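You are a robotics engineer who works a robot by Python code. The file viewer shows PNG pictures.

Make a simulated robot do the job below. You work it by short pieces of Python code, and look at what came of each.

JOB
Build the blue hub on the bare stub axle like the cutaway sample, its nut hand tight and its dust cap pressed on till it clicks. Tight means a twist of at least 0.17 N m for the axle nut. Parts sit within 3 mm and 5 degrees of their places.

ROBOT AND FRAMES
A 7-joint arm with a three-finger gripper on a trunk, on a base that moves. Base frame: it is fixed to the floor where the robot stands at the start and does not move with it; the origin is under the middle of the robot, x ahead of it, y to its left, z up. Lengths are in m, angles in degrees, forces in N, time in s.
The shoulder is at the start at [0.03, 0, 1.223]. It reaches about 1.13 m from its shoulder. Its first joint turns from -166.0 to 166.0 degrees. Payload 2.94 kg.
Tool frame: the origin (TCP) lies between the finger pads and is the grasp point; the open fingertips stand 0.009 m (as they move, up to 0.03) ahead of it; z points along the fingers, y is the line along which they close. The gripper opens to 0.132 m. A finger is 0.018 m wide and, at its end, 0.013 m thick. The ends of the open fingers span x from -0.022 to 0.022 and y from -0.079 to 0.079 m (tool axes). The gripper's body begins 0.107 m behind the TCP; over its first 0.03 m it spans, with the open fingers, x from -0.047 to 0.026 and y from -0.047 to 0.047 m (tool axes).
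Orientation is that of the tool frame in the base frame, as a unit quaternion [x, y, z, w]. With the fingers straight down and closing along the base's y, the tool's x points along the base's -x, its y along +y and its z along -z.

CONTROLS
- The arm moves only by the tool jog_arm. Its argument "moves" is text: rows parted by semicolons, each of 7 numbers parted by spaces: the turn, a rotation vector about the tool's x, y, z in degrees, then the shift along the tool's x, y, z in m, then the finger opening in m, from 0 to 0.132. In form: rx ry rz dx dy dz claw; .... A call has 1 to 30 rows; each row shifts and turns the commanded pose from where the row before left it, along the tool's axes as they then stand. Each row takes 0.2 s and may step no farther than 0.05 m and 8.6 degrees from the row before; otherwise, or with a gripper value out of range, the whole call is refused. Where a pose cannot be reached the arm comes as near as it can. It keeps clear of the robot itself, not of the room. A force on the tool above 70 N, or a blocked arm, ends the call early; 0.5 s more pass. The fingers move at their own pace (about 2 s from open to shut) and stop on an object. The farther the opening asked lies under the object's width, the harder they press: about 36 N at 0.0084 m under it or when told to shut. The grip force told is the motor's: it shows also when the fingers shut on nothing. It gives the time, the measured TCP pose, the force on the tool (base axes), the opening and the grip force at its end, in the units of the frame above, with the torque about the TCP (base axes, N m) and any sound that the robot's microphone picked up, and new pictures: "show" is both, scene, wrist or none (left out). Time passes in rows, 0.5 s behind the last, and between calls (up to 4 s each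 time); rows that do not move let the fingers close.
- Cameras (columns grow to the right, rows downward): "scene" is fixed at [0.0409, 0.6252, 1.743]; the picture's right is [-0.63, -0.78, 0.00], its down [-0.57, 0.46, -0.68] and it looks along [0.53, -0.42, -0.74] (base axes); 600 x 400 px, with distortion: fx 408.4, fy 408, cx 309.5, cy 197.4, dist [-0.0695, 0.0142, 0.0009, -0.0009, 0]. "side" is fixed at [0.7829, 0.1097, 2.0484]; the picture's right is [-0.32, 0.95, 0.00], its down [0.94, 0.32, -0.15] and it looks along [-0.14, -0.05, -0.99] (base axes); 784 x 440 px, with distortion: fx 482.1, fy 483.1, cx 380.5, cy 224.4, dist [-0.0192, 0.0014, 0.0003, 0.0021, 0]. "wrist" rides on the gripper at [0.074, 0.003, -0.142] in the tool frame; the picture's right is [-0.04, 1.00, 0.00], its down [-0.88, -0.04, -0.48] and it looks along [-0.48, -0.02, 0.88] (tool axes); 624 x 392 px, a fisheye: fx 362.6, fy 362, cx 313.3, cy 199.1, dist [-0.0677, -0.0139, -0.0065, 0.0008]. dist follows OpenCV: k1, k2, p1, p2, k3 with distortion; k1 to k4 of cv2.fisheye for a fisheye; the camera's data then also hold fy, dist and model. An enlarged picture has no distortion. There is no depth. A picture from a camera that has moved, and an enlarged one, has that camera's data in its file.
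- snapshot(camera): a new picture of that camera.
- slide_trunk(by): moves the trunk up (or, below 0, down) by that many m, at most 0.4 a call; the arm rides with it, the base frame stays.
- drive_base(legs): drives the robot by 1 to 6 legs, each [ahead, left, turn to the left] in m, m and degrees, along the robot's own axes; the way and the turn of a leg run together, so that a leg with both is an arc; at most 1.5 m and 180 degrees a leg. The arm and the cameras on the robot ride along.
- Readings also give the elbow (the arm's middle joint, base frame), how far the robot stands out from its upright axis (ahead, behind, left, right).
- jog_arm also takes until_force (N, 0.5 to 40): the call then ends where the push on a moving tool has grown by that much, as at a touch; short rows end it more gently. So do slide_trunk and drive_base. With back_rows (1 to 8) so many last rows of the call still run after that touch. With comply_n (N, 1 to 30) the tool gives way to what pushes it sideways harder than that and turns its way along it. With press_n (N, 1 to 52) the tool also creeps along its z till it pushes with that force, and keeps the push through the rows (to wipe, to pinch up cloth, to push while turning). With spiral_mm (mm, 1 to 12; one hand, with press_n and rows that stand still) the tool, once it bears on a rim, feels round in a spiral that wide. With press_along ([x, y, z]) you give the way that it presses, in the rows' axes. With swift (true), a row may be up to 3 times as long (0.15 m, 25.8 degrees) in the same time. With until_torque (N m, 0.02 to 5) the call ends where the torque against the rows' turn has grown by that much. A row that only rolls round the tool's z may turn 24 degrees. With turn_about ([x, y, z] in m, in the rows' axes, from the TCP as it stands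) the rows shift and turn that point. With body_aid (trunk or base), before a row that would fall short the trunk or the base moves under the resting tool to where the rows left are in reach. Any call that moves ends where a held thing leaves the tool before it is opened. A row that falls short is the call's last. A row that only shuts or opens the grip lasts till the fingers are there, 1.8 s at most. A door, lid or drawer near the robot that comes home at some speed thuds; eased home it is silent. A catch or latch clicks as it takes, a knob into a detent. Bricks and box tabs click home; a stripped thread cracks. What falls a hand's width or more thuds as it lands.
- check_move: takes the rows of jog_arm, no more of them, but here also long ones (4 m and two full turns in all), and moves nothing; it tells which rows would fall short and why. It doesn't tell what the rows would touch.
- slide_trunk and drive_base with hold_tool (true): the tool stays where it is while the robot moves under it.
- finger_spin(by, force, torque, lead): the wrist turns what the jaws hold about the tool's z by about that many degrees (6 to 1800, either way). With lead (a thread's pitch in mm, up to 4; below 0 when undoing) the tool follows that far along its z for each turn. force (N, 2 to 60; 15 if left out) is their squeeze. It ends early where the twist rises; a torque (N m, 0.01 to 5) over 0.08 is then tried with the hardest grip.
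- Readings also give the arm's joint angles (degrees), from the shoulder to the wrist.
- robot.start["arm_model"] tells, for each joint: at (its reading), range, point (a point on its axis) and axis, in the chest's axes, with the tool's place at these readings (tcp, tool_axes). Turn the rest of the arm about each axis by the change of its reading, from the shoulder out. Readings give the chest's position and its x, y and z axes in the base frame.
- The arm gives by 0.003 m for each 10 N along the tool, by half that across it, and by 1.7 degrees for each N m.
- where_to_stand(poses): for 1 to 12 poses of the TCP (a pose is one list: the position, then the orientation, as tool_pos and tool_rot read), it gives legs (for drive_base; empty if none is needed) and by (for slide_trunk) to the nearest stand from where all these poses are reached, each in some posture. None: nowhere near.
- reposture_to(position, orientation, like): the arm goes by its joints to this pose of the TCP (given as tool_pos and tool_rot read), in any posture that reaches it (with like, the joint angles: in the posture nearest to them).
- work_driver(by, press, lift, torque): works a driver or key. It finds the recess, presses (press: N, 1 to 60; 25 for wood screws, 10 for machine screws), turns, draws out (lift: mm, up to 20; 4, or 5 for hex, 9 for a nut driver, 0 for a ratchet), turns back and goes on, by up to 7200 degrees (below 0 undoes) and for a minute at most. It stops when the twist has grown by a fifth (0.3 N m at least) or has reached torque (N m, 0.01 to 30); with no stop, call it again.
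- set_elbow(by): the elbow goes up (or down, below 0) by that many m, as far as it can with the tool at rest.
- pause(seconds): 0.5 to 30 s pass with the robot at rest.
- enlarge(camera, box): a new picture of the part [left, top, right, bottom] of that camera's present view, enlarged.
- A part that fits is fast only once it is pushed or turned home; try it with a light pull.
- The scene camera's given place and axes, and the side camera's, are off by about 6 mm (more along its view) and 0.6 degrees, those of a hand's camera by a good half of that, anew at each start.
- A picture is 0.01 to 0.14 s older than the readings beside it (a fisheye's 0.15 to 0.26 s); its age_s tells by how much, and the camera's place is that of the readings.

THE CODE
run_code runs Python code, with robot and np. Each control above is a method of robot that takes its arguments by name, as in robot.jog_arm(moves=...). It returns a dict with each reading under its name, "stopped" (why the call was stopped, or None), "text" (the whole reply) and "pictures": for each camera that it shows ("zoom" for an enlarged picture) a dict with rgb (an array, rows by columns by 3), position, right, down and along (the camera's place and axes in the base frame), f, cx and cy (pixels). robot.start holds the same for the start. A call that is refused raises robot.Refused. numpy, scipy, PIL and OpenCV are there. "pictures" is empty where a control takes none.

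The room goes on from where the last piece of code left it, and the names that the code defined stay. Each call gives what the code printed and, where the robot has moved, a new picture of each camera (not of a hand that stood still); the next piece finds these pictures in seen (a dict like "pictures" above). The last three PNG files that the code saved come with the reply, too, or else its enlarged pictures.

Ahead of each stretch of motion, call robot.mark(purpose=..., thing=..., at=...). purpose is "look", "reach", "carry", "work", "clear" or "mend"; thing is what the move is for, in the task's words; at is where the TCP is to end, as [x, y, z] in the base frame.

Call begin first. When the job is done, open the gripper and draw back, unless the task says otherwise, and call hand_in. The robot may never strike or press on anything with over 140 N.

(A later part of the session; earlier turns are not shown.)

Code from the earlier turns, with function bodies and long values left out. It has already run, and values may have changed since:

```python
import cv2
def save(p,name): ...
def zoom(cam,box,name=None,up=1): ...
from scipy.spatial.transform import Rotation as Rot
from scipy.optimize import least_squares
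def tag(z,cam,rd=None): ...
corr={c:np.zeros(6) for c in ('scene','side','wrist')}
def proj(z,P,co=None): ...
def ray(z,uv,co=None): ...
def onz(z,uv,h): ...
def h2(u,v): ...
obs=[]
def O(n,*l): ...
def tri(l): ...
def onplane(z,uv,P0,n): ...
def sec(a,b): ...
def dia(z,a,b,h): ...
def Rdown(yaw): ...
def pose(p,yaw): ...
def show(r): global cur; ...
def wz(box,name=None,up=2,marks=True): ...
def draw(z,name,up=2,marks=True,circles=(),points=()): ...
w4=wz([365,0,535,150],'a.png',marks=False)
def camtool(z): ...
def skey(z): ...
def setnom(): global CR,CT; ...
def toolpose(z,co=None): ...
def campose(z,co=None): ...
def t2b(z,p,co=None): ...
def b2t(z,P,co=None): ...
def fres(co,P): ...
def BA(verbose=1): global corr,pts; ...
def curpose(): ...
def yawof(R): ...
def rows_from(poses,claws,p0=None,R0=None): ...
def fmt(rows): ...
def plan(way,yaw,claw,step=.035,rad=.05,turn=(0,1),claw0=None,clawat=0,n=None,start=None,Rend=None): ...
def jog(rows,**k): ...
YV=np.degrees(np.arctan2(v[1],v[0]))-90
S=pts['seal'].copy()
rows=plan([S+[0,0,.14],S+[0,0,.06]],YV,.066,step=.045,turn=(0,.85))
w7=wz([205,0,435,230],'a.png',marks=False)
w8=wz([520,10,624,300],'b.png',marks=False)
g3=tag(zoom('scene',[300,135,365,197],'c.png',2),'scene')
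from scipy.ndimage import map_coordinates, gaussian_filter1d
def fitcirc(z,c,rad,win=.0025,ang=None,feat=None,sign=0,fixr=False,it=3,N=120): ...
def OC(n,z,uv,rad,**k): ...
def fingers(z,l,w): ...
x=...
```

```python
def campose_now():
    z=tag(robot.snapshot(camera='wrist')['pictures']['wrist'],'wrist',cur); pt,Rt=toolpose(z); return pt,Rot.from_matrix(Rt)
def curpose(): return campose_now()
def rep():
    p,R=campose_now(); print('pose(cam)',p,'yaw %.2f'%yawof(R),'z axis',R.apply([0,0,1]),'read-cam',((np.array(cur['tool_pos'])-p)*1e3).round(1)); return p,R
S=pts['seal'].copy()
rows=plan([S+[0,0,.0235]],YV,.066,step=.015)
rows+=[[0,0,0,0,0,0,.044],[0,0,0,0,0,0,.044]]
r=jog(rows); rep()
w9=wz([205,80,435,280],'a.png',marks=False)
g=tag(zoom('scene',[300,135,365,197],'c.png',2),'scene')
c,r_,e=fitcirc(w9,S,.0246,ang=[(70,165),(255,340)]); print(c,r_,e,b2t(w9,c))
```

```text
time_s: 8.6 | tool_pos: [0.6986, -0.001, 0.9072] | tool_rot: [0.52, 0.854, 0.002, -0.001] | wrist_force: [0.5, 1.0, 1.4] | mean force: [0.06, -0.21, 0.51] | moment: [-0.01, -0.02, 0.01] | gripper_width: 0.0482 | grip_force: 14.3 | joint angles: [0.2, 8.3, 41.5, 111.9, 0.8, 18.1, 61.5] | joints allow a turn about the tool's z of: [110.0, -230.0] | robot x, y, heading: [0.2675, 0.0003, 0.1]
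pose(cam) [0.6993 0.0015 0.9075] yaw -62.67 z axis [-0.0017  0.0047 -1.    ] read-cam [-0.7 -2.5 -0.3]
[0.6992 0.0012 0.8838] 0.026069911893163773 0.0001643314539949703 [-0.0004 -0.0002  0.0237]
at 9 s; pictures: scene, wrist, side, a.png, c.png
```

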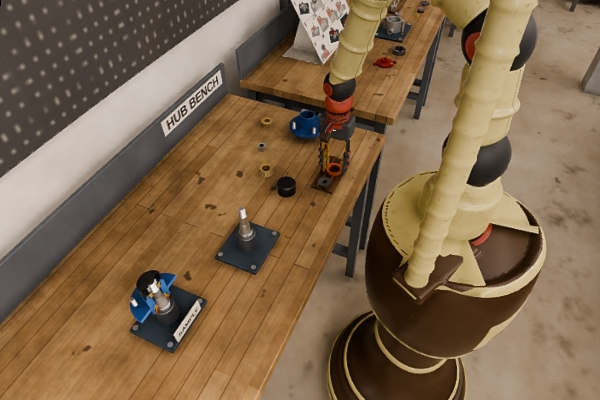

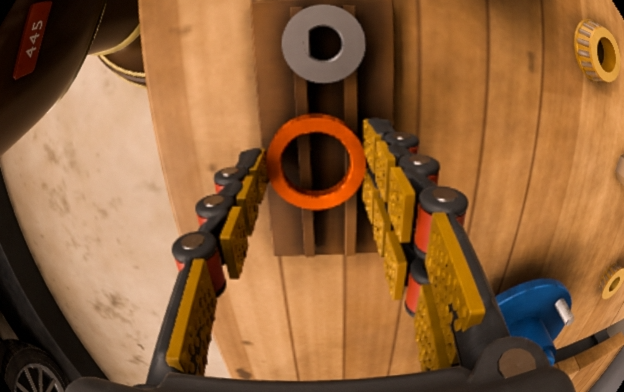

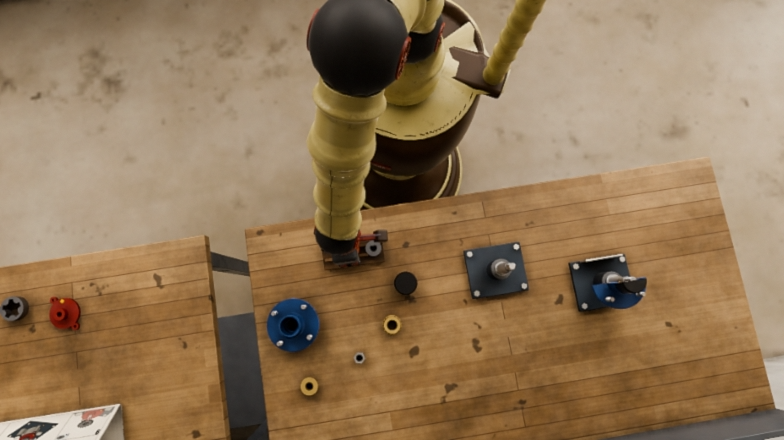

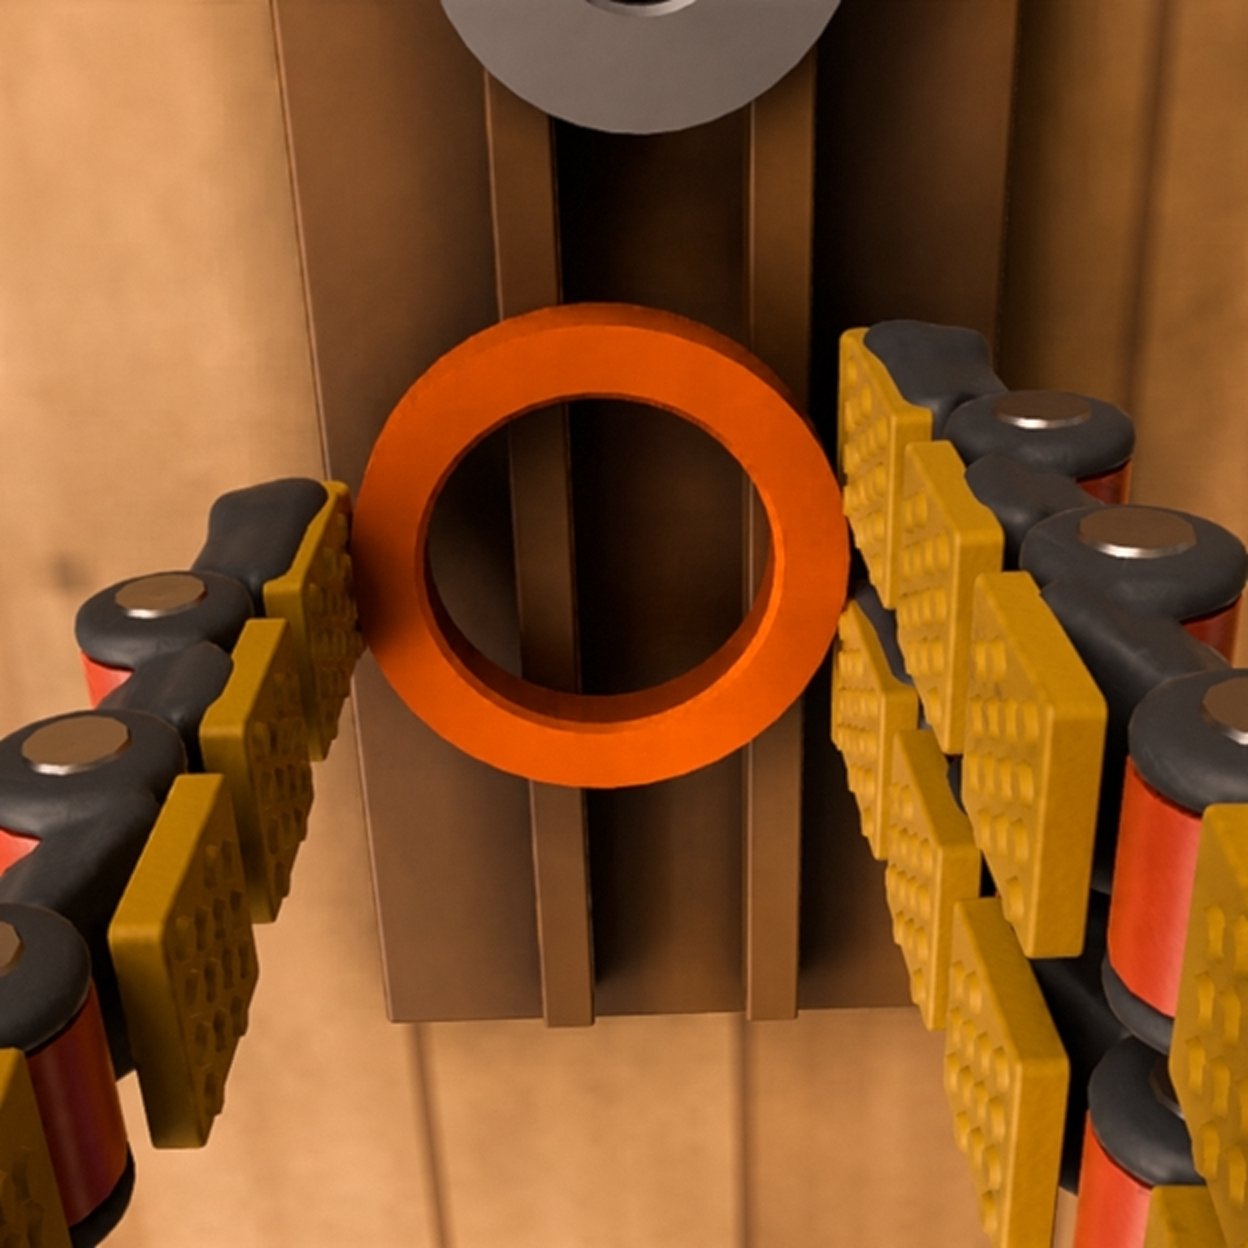

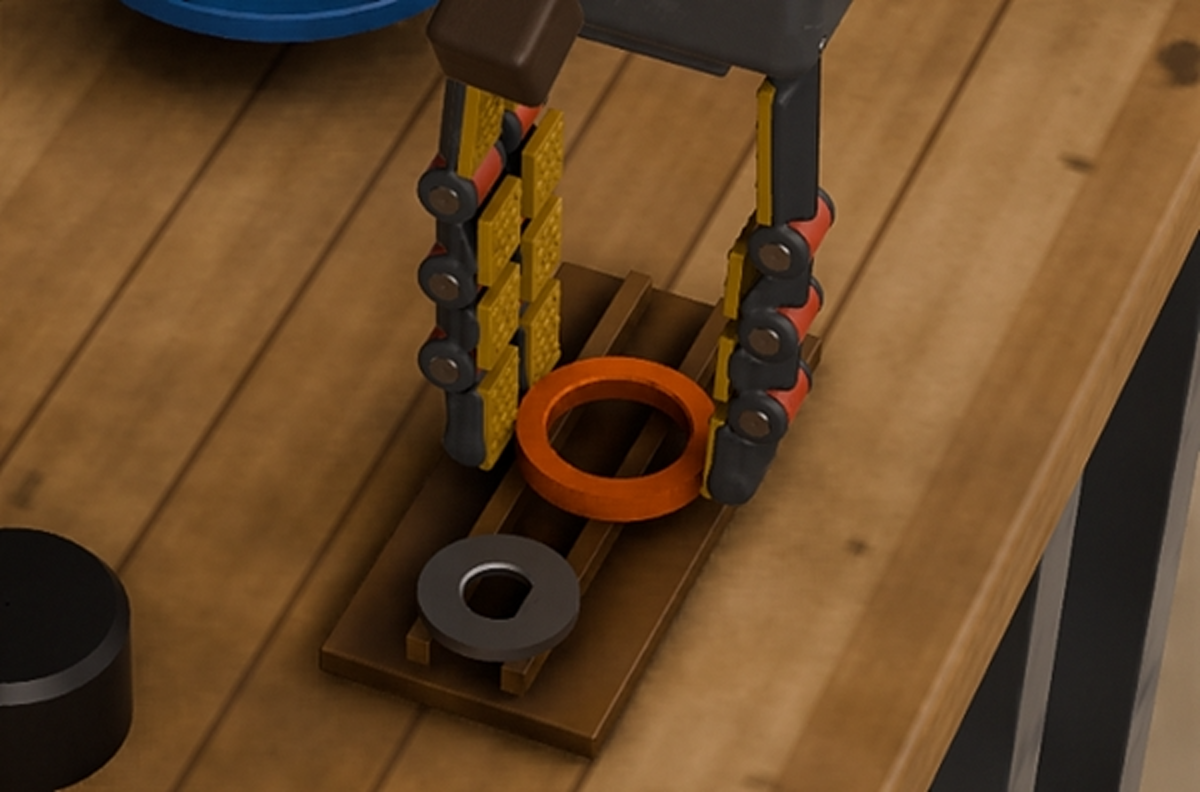

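```python
A=pts['tip'].copy()
robot.mark(purpose='carry',thing='orange seal',at=[float(A[0]),float(A[1]),0.952])
p,_=curpose()
rows=plan([[p[0],p[1],1.0],[A[0]+.015,A[1]-.07,1.09],[A[0],A[1],1.085],[A[0],A[1],1.056]],0,.044,step=.045,turn=(.1,.9)); print(len(rows))
r=jog(rows); rep()
w10=wz([190,0,450,260],'a.png',marks=False)
g4=tag(zoom('scene',[210,170,280,245],'c.png',2),'scene')
print({n:(proj(w10,p)*2+.5).round().tolist() for n,p in pts.items() if (0<proj(w10,p)).all() and (proj(w10,p)<624).all()})
```

```text
14
time_s: 12.0 | tool_pos: [0.6298, 0.3543, 1.054] | tool_rot: [-0.001, 1.0, -0.002, 0.001] | wrist_force: [-0.1, 0.8, -0.1] | moment: [0.01, -0.03, -0.01] | gripper_width: 0.0482 | grip_force: 13.9 | joint angles: [-46.8, 4.7, 29.2, 104.8, -0.4, 41.0, 46.8] | joints allow a turn about the tool's z of: [120.0, -220.0] | robot x, y, heading: [0.2675, 0.0003, 0.1]
pose(cam) [0.6298 0.354  1.0554] yaw 0.22 z axis [ 0.0032 -0.005  -1.    ] read-cam [ 0.   0.3 -1.4]
{'tip': [610.0, 807.0], 'bP': [265.0, 512.0], 'bQ': [739.0, 206.0], 'bR': [935.0, 626.0], 'bS': [498.0, 863.0]}
at 12 s; pictures: scene, wrist, side, a.png, c.png
```

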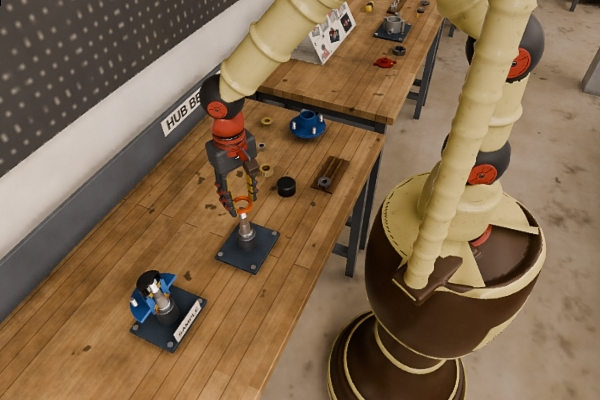

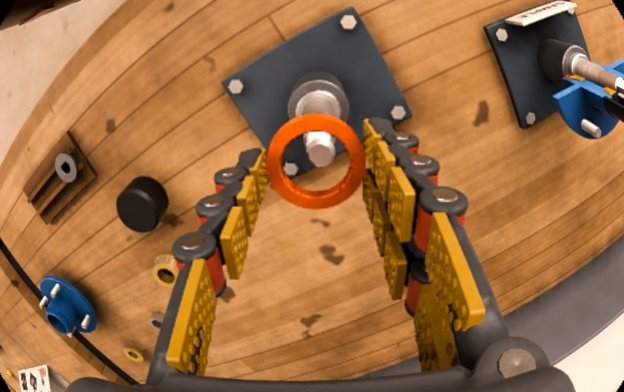

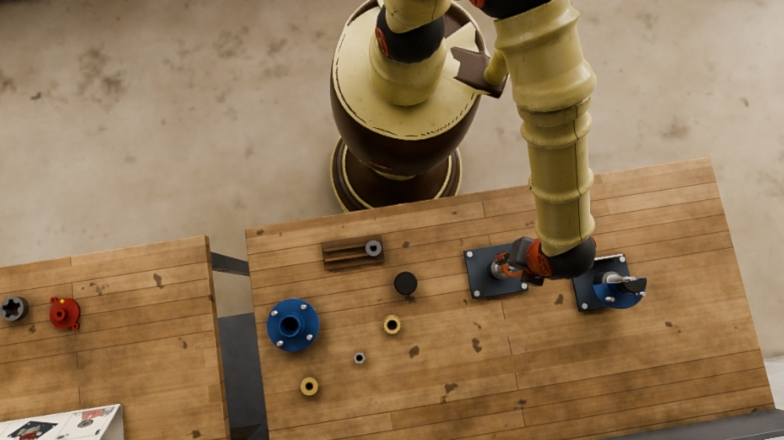

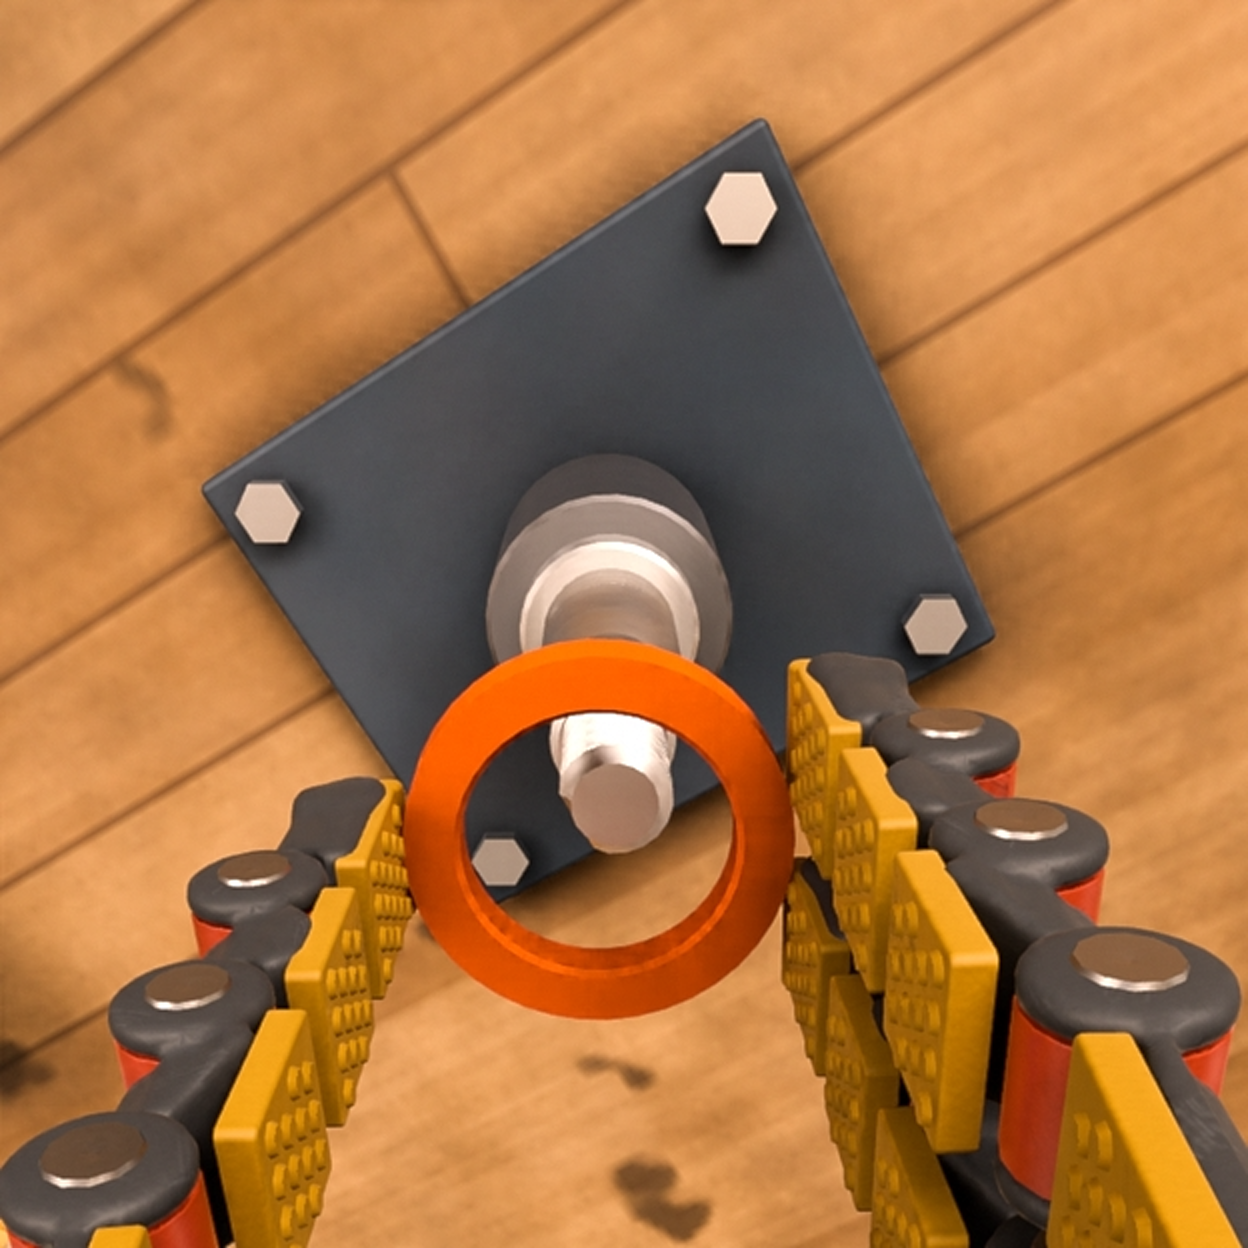

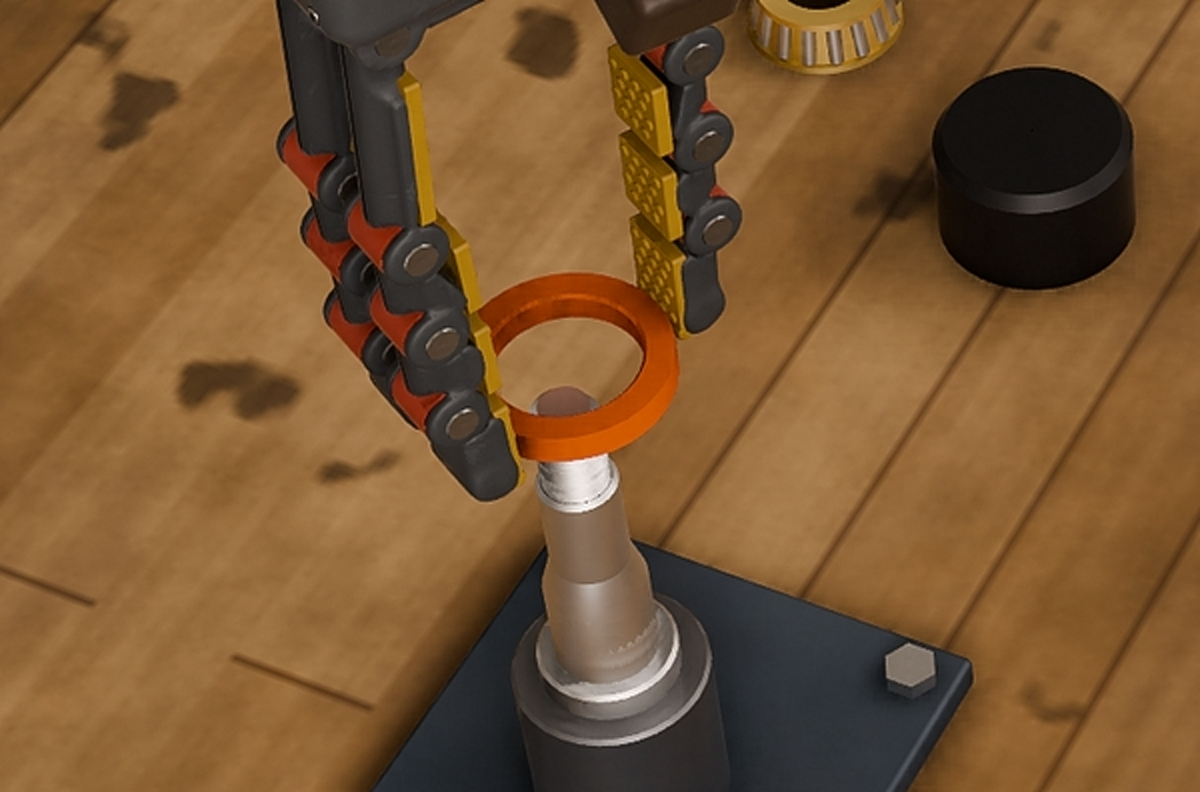

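```python
def blob(z,n,R=.011):
    q=proj(z,pts[n]); rp=np.linalg.norm(proj(z,pts[n]+[R,0,0])-q); rp=int(max(rp,np.linalg.norm(proj(z,pts[n]+[0,R,0])-q)))+2
    x0,y0=int(q[0])-rp,int(q[1])-rp
    if min(x0,y0)<0 or x0+2*rp>=z['rgb'].shape[1] or y0+2*rp>=z['rgb'].shape[0]: return None
    im=z['rgb'][y0:y0+2*rp+1,x0:x0+2*rp+1].astype(float); ref=np.median(im[rp-2:rp+3,rp-2:rp+3].reshape(-1,3),0)
    m=(np.abs(im-ref).max(2)<28).astype(np.uint8); k,lab=cv2.connectedComponents(m,connectivity=4); yy,xx=np.nonzero(lab==lab[rp,rp])
    a=np.radians(np.arange(6)*60); ar=cv2.contourArea(proj(z,pts[n]+.0072*np.c_[np.cos(a),np.sin(a),0*a]).astype(np.float32))
    ok=.82<len(xx)/ar<1.15
    return np.array([xx.mean()+x0,yy.mean()+y0]) if ok else None
w11=wz([480,0,600,140],marks=False)
w12=wz([20,130,200,370],'b.png',marks=False)
for z in (w10,w11):
    for n in ('bP','bQ','bR','bS','mP','mQ','mS'):
        b=blob(z,n)
        if b is not None: print(n,b*2+.5,b-proj(z,pts[n]))
        if b is not None and n!='bS': obs.append((n,z,b))
c,r_,e=fitcirc(w10,onz(w10,h2(615,805),pts['tip'][2]),.006,win=.0007); print(c,r_,e,proj(w10,c)*2+.5)
O('tip',(w10,615,805))
print({n:(proj(w12,p)*2+.5).round().tolist() for n,p in pts.items() if (0<proj(w12,p)).all() and (proj(w12,p)<624).all()})
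```

```text
bP [266.7832 512.5555] [0.9275 0.3609]
bQ [740.7603 207.4944] [0.7766 0.7257]
bR [935.5316 625.5948] [ 0.1731 -0.2536]
bS [499.6263 861.5921] [ 0.8547 -0.6068]
mP [182.6274 680.777 ] [-0.545   1.6221]
mS [ 268.9632 1054.4032] [-1.1471  0.3325]
[0.6294 0.3563 1.0145] 0.005988313917431287 5.889501616379751e-05 [614.3127 805.6098]
{'seal': [504.0, 270.0], 'washer': [652.0, 192.0], 'cap': [1005.0, 361.0], 'ib': [1116.0, 570.0], 'nut': [1061.0, 749.0], 'ob': [932.0, 897.0], 'hub': [517.0, 844.0], 'sA': [417.0, 784.0], 'sB': [523.0, 714.0], 'sC': [693.0, 821.0], 'sD': [587.0, 882.0], 'r1': [344.0, 267.0], 'r2': [639.0, 48.0], 'r3': [820.0, 232.0], 'r4': [531.0, 417.0]}
at 12 s; pictures: b.png
```

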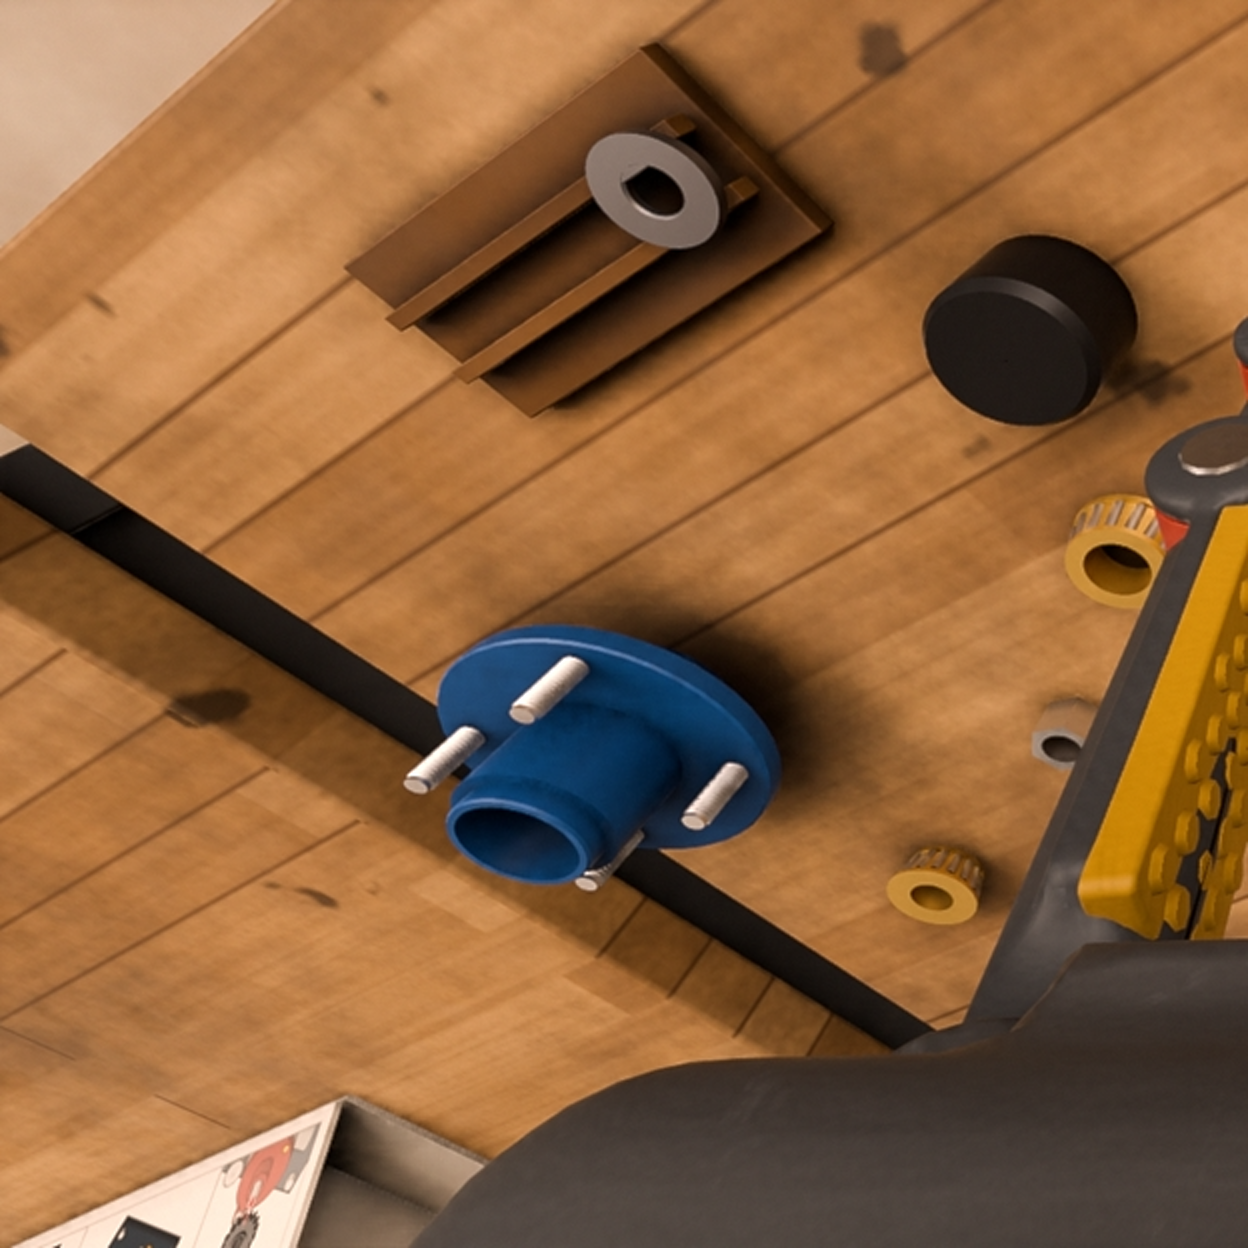

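```python
O('cap',(w12,1007,360));O('ib',(w12,1117,570));O('ob',(w12,932,897));O('sA',(w12,418,785));O('sB',(w12,523,714));O('sC',(w12,693,821));O('sD',(w12,587,883));O('r1',(w12,345,267));O('r4',(w12,532,416));O('washer',(w12,653,191))
def axres(co,P):
    m=(P['bP']+P['bQ']+P['bR']+P['bS'])/4; return (m-P['tip'])[:2]/.0001
extra=[fres,axres]
BA()
A=pts['tip'].copy()
def held(z,zt,rad,ang,**k):
    pt,Rt=toolpose(z); yw=yawof(Rot.from_matrix(Rt))
    c,r_,e=fitcirc(z,t2b(z,(0,0,zt)),rad,ang=[(a+yw,b+yw) for a,b in ang],**k); print('held',c,'dia %.2f err %.2f'%(r_*2e3,e*1e3),'tool',(b2t(z,c)*1e3).round(2)); return c,r_
org=lambda im:(im[...,0]-2*im[...,2])/(im[...,0]+20)
c,r_=held(w10,.0237,.0246,[(-70,70)],feat=org,sign=-1)
c2,r2=held(w10,.0237+.007,.0246,[(120,240)],feat=org,sign=-1)
c3,r3=held(w9,.0237,.0246,[(-70,70)],feat=org,sign=-1)
print(fitcirc(g4,c,.0246,ang=[(-80,20)],feat=org,sign=-1,fixr=True), fitcirc(g4,c-[0,0,.007],.0246,ang=[(115,215)],feat=org,sign=-1,fixr=True))
pt,Rt=toolpose(w10); print(pt,Rt[:,2])
draw(g4,'c.png',marks=False,circles=[(c,.0246),(c,.0175),([A[0],A[1],A[2]-.0931],.024),([A[0],A[1],A[2]-.0856],.017)])
draw(w10,'a.png',marks=False,circles=[(c,.0246),(c,.0175),([A[0],A[1],A[2]-.0931],.024),([A[0],A[1],A[2]-.0856],.017)])
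```

```text
cost 40.135084065563646 186
scene [ 2.98  0.43 -1.06] [-0.29 -0.1  -0.34] [1.6 1.4 1.3]
side [ 2.42  1.45 -1.41] [ 0.19 -0.11 -0.15] [1.4 1.7 1.2]
wrist [-0.29  0.31  4.93] [-0.07 -0.18 -0.02] [0.4 0.5 0.8]
fin [-0.14 -0.13  0.23] [ 0.01 -0.    0.  ] [0.3 0.7 0.3]
stn [ 0.3  -1.64 -0.32] [-0.03 -0.02 -0.09] [0.6 0.5 0.4]
stn [-0.53  0.07  0.22] [-0.02  0.03 -0.  ] [0.4 0.4 0.3]
stn [ 0.57  0.11 -0.3 ] [-0.06  0.    0.02] [0.3 0.3 0.3]
stn [-0.03 -0.12  0.28] [ 0.07 -0.    0.03] [0.4 0.4 0.3]
seal [0.6998 0.0001 0.8835] [0.4 0.4 1. ] 0.4
washer [0.6767 0.0558 0.8798] [0.4 0.4 1. ] 0.4
cap [0.7322 0.1566 0.8948] [0.4 0.4 1. ] 0.4
ib [0.836  0.1579 0.876 ] [0.5 0.5 1. ] 0.3
nut [0.9333 0.1091 0.8758] [0.6 0.5 1.1] 0.7
ob [1.0333 0.0188 0.8746] [0.7 0.6 1.1] 0.9
hub [ 0.9116 -0.0648  0.9319] [0.6 0.5 1. ] 0.5
tip [0.6294 0.3563 1.0143] [0.5 0.5 1. ] 0.8
bP [0.614  0.2826 0.875 ] [0.5 0.4 1. ] 0.6
r1 [ 0.704  -0.0718  0.8672] [0.5 0.4 1. ] 1.5
held [0.6283 0.3541 1.032 ] dia 48.56 err 0.02 tool [ 1.5   0.35 23.69]
held [0.6283 0.3542 1.025 ] dia 49.59 err 0.09 tool [ 1.51  0.47 30.69]
held [0.6992 0.003  0.8838] dia 48.88 err 0.03 tool [ 1.22  0.54 23.71]
(array([0.6281, 0.3545, 1.032 ]), 0.0246, np.float64(7.112423952507566e-05)) (array([0.6273, 0.3545, 1.025 ]), 0.0246, np.float64(0.00017294273512849165))
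[0.6297 0.3539 1.0557] [ 0.0032 -0.0038 -1.    ]
at 12 s; pictures: c.png, a.png
```

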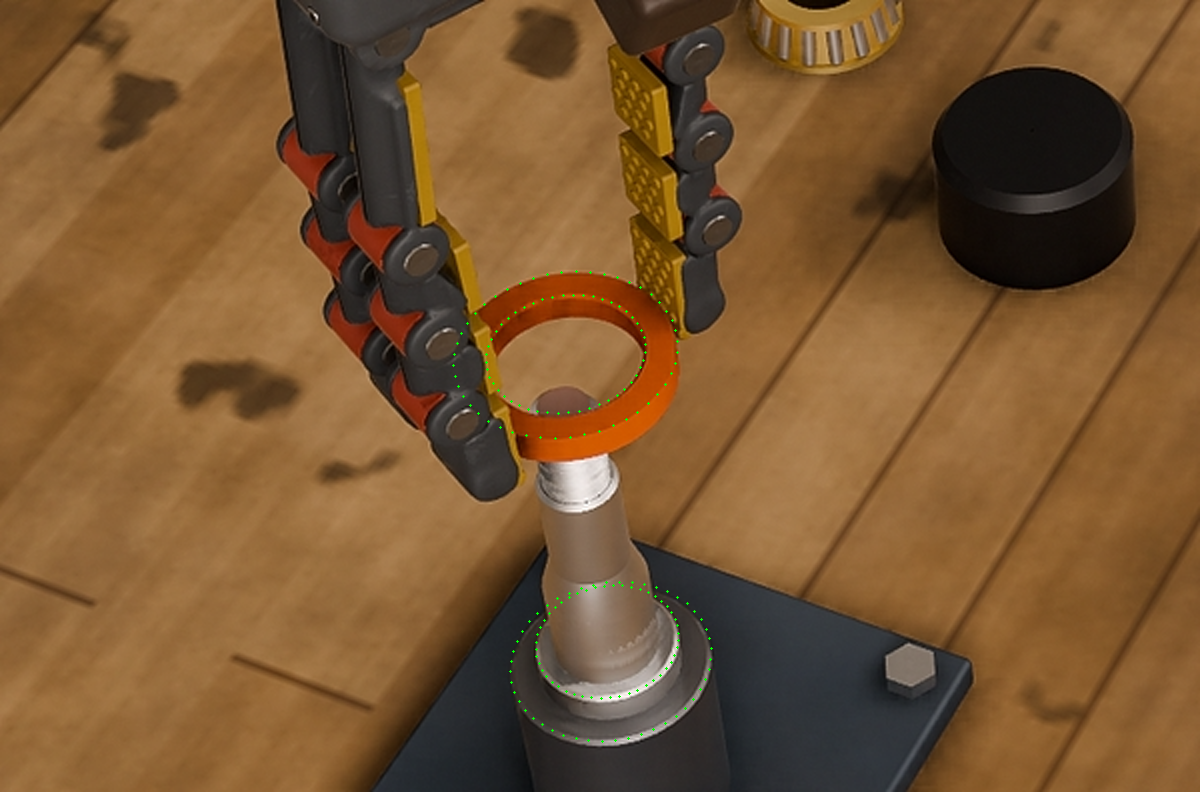

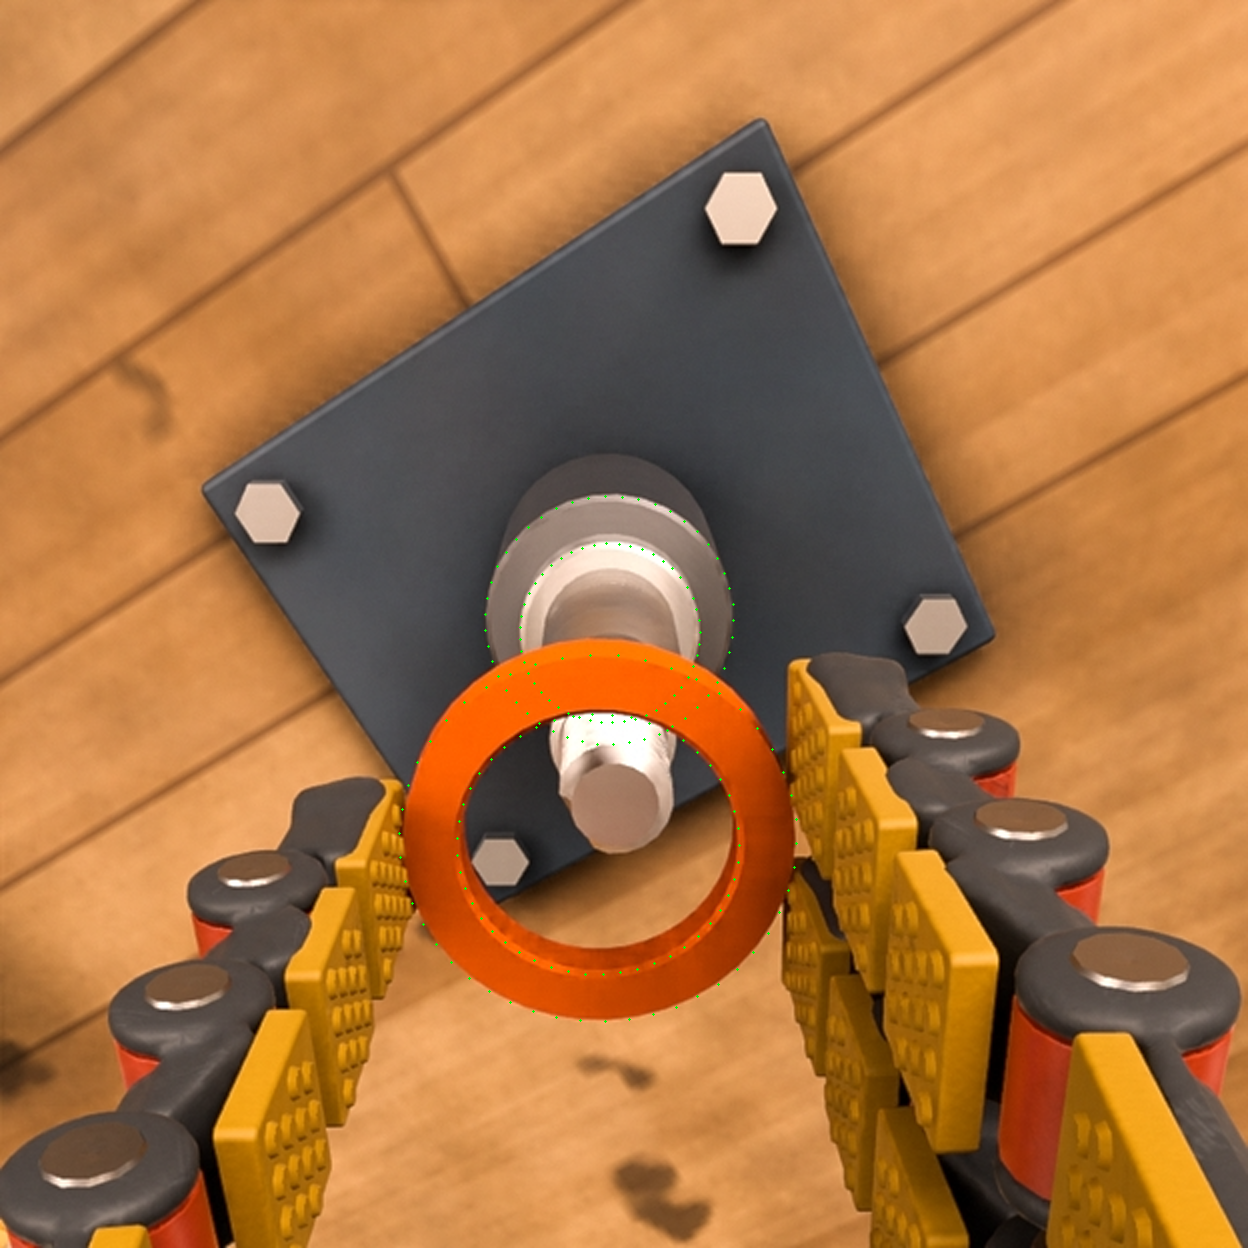

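```python
import inspect
def localize(zl,names=('bP','bQ','bR','bS','mP','mQ','mS'),more=()):
    k=skey(zl[0]); l=list(more)
    for z in zl:
        for n in names:
            b=blob(z,n)
            if b is not None: l.append((n,z,b))
    def f(x):
        co=dict(corr); co[k]=x
        return np.r_[np.concatenate([(proj(z,pts[n],co)-uv)/.6 for n,z,uv in l]) if l else [],x[:3]/.001,x[3:]/np.radians(.15)]
    s=least_squares(f,np.zeros(6),x_scale=1e-3,loss='soft_l1',f_scale=2); corr[k]=s.x
    pt,Rt=toolpose(zl[0]); print('loc',[n for n,_,_ in l],s.fun[:-6].round(1),'corr',(s.x[:3]*1e3).round(2),np.degrees(s.x[3:]).round(2),'pose',pt,'yaw %.2f'%yawof(Rot.from_matrix(Rt)),Rt[:,2])
    return pt,Rot.from_matrix(Rt)
def tp(z):
    pt,Rt=toolpose(z); return pt,Rot.from_matrix(Rt)
def tcp_for(P,off,yaw): return np.array(P)-Rdown(yaw).apply(off)
ZP=A[2]-.0931; ZL=A[2]-.0856
off=np.array([.0015,.0004,.0307])
T=tcp_for([A[0],A[1],ZL+.003],off,0)
rows=plan([T+[0,0,.08],T],0,.044,step=.02,start=tp(w10),turn=(0,.3))
r=jog(rows); rep()
w13=wz([170,0,470,280],marks=False); w14=wz([480,0,624,200],marks=False)
localize([w13,w14])
c,r_=held(w13,.0237,.0246,[(-70,70)],feat=org,sign=-1); c2,r2=held(w13,.0307,.0246,[(120,240)],feat=org,sign=-1); print(T,A)
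g4=tag(zoom('scene',[215,195,280,260]),'scene')
cs=[(c,.0246),([A[0],A[1],ZP],.024),([A[0],A[1],ZL],.017),(A,.006)]
draw(g4,'c.png',marks=False,circles=cs);draw(w13,'a.png',marks=False,circles=cs)
```

```text
time_s: 13.9 | tool_pos: [0.6308, 0.3558, 0.9614] | tool_rot: [0.003, 1.0, 0.0, 0.002] | wrist_force: [0.2, 0.3, -0.3] | moment: [-0.01, 0.02, -0.01] | gripper_width: 0.0482 | grip_force: 13.8 | joint angles: [-46.9, 11.8, 34.5, 103.0, -0.4, 30.2, 47.4] | joints allow a turn about the tool's z of: [120.0, -220.0] | robot x, y, heading: [0.2675, 0.0003, 0.1]
pose(cam) [0.6319 0.357  0.9623] yaw -0.20 z axis [ 0.0047 -0.001  -1.    ] read-cam [-1.1 -1.2 -0.9]
loc ['bP', 'bQ', 'bQ', 'mP', 'mS'] [ 0.  -0.3 -0.1  0.   0.3  0.3 -0.1 -0.4 -0.2  0.3] corr [-0.67 -0.58 -0.74] [-0.03  0.01 -0.03] pose [0.6312 0.3564 0.9615] yaw -0.24 [ 0.0045 -0.0015 -1.    ]
held [0.6304 0.3566 0.9378] dia 48.38 err 0.16 tool [ 0.91  0.16 23.7 ]
held [0.6288 0.3569 0.9308] dia 47.95 err 0.06 tool [ 2.51  0.51 30.69]
[0.6309 0.3559 0.9624] [0.6294 0.3563 1.0143]
at 14 s; pictures: scene, wrist, side, c.png, a.png
```

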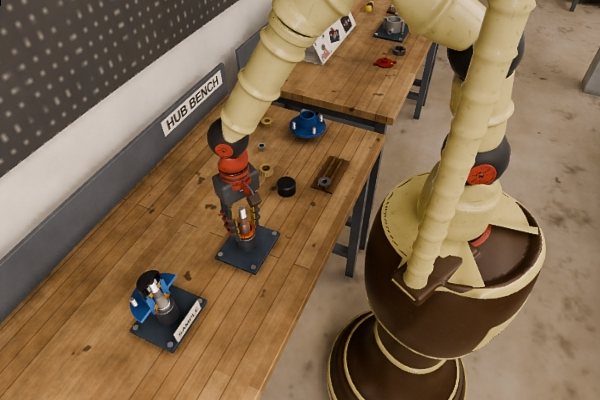

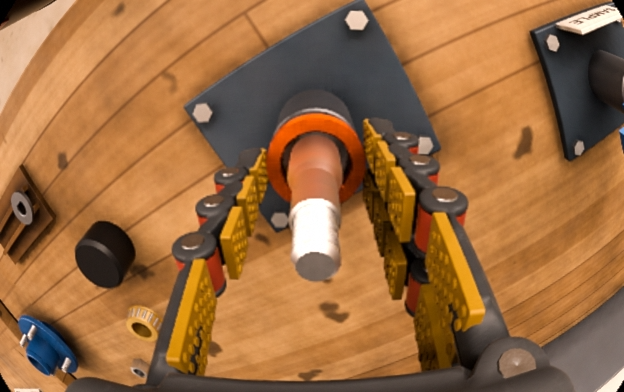

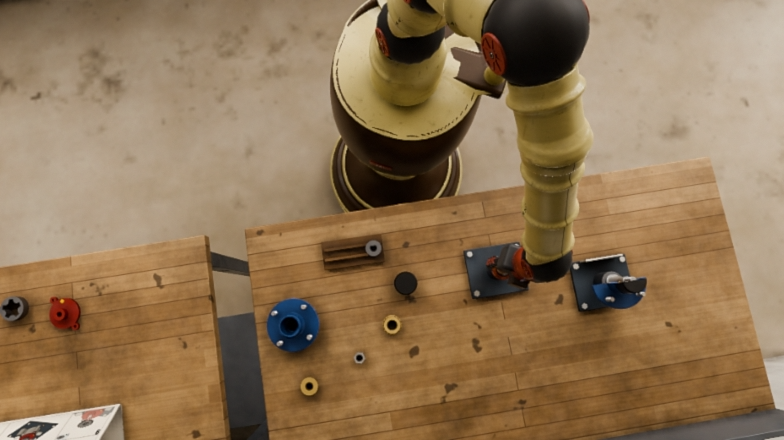

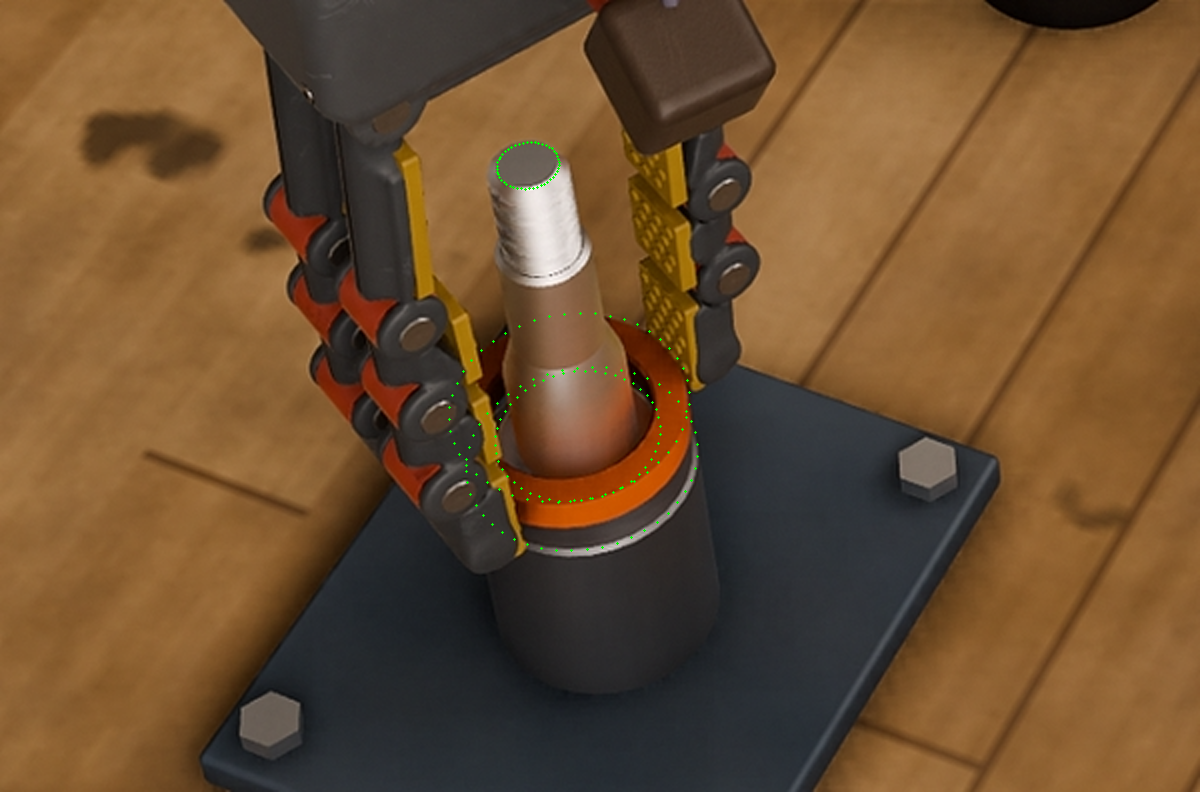

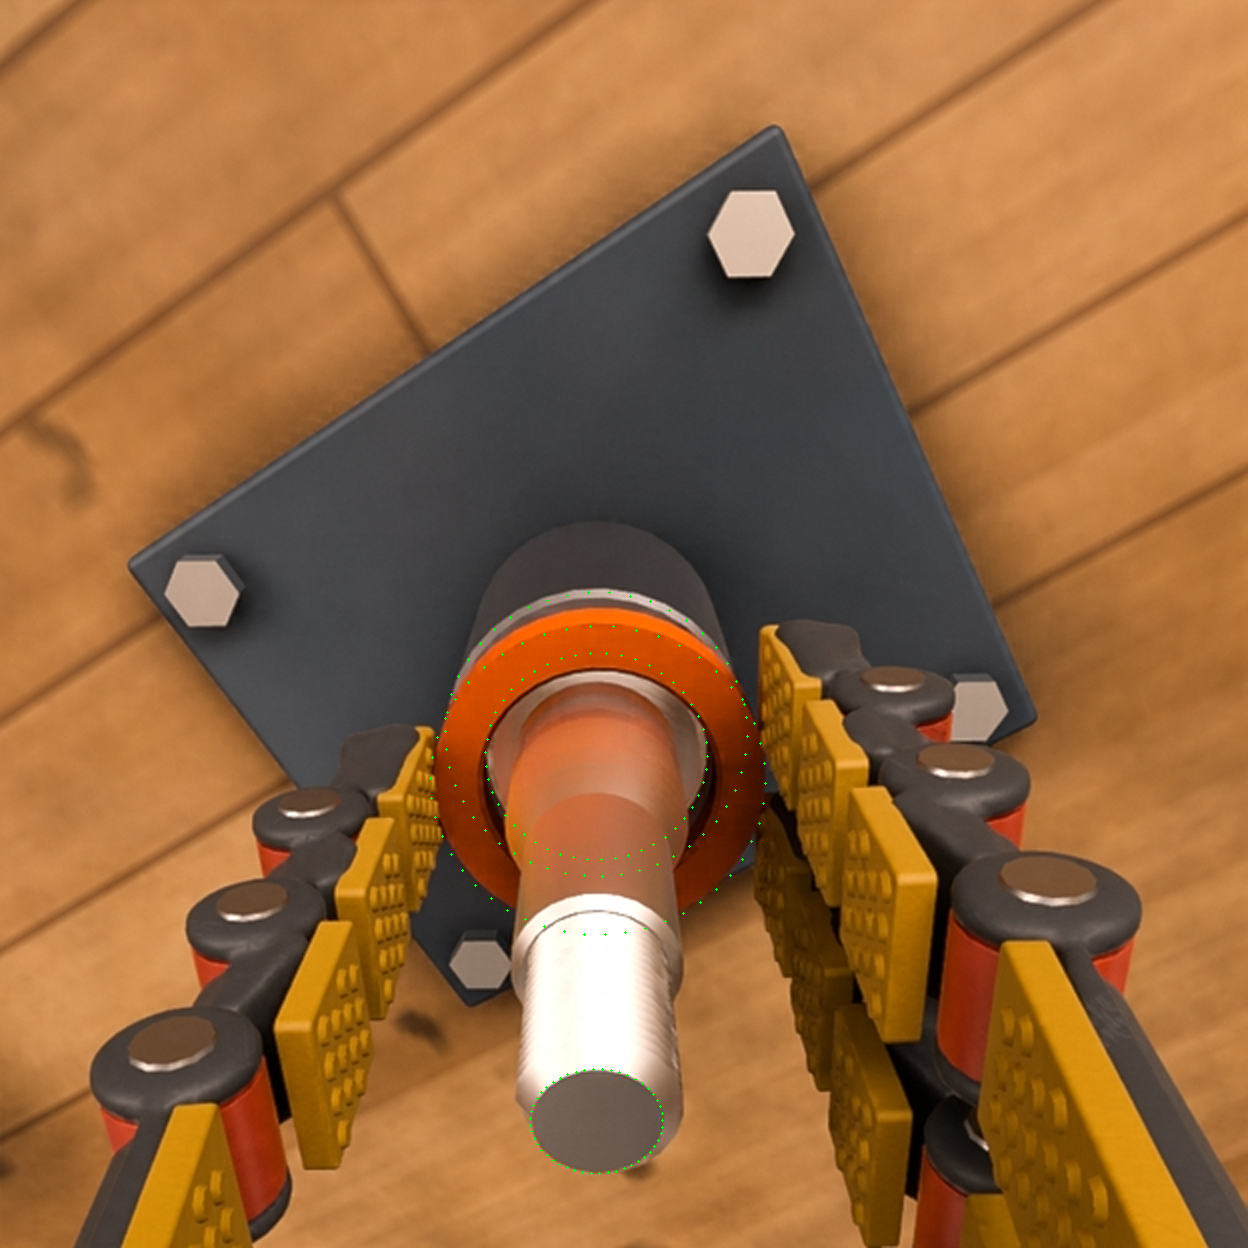

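```python
def relrows(ds,claw,R=None):
    R=campose_now()[1] if R is None else R
    return [[0,0,0]+list(R.inv().apply(d))+[claw] for d in ds]
rows=relrows([[-.0004,-.0005,-.001]]+[[0,0,-.003]]*2+[[0,0,-.002]]*3,.044,tp(w13)[1])
r=jog(rows,until_force=6); rep()
def look(cs=(),box=[170,0,470,280],sbox=[215,195,280,260]):
    global wa,wb,gs
    wa=wz(box,marks=False); wb=wz([480,0,624,200],marks=False)
    localize([wa,wb]); gs=tag(zoom('scene',sbox),'scene')
    cs=cs() if callable(cs) else cs
    draw(wa,'a.png',marks=False,circles=cs); draw(gs,'c.png',marks=False,circles=cs)
look([([A[0],A[1],ZP+.007],.0246),(A,.006)])
```

```text
time_s: 15.7 | tool_pos: [0.6298, 0.3557, 0.951] | tool_rot: [0.003, 1.0, 0.0, 0.001] | wrist_force: [-0.2, 0.4, 0.8] | moment: [0.01, 0.0, 0.02] | gripper_width: 0.0482 | grip_force: 14.0 | joint angles: [-46.9, 12.6, 35.1, 102.7, -0.4, 29.2, 47.4] | joints allow a turn about the tool's z of: [120.0, -220.0] | robot x, y, heading: [0.2675, 0.0003, 0.1] | stopped in row 6: the force on the tool changed by as much as was asked; the commanded pose now lies on the row's line, as far along as the tool got
pose(cam) [0.6303 0.3561 0.9524] yaw -0.21 z axis [ 0.0019 -0.0004 -1.    ] read-cam [-0.5 -0.4 -1.4]
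loc ['bP', 'bQ', 'bS', 'bQ', 'mP', 'mS'] [ 0.2 -0.5 -0.1 -0.  -0.2  0.7  0.2  0.1 -0.4 -0.2  0.1  0.1] corr [ 0.11 -0.52  0.1 ] [-0.04 -0.08 -0.01] pose [0.6304 0.3555 0.9525] yaw -0.22 [ 0.0033 -0.0012 -1.    ]
at 16 s; pictures: scene, wrist, side, a.png, c.png
```

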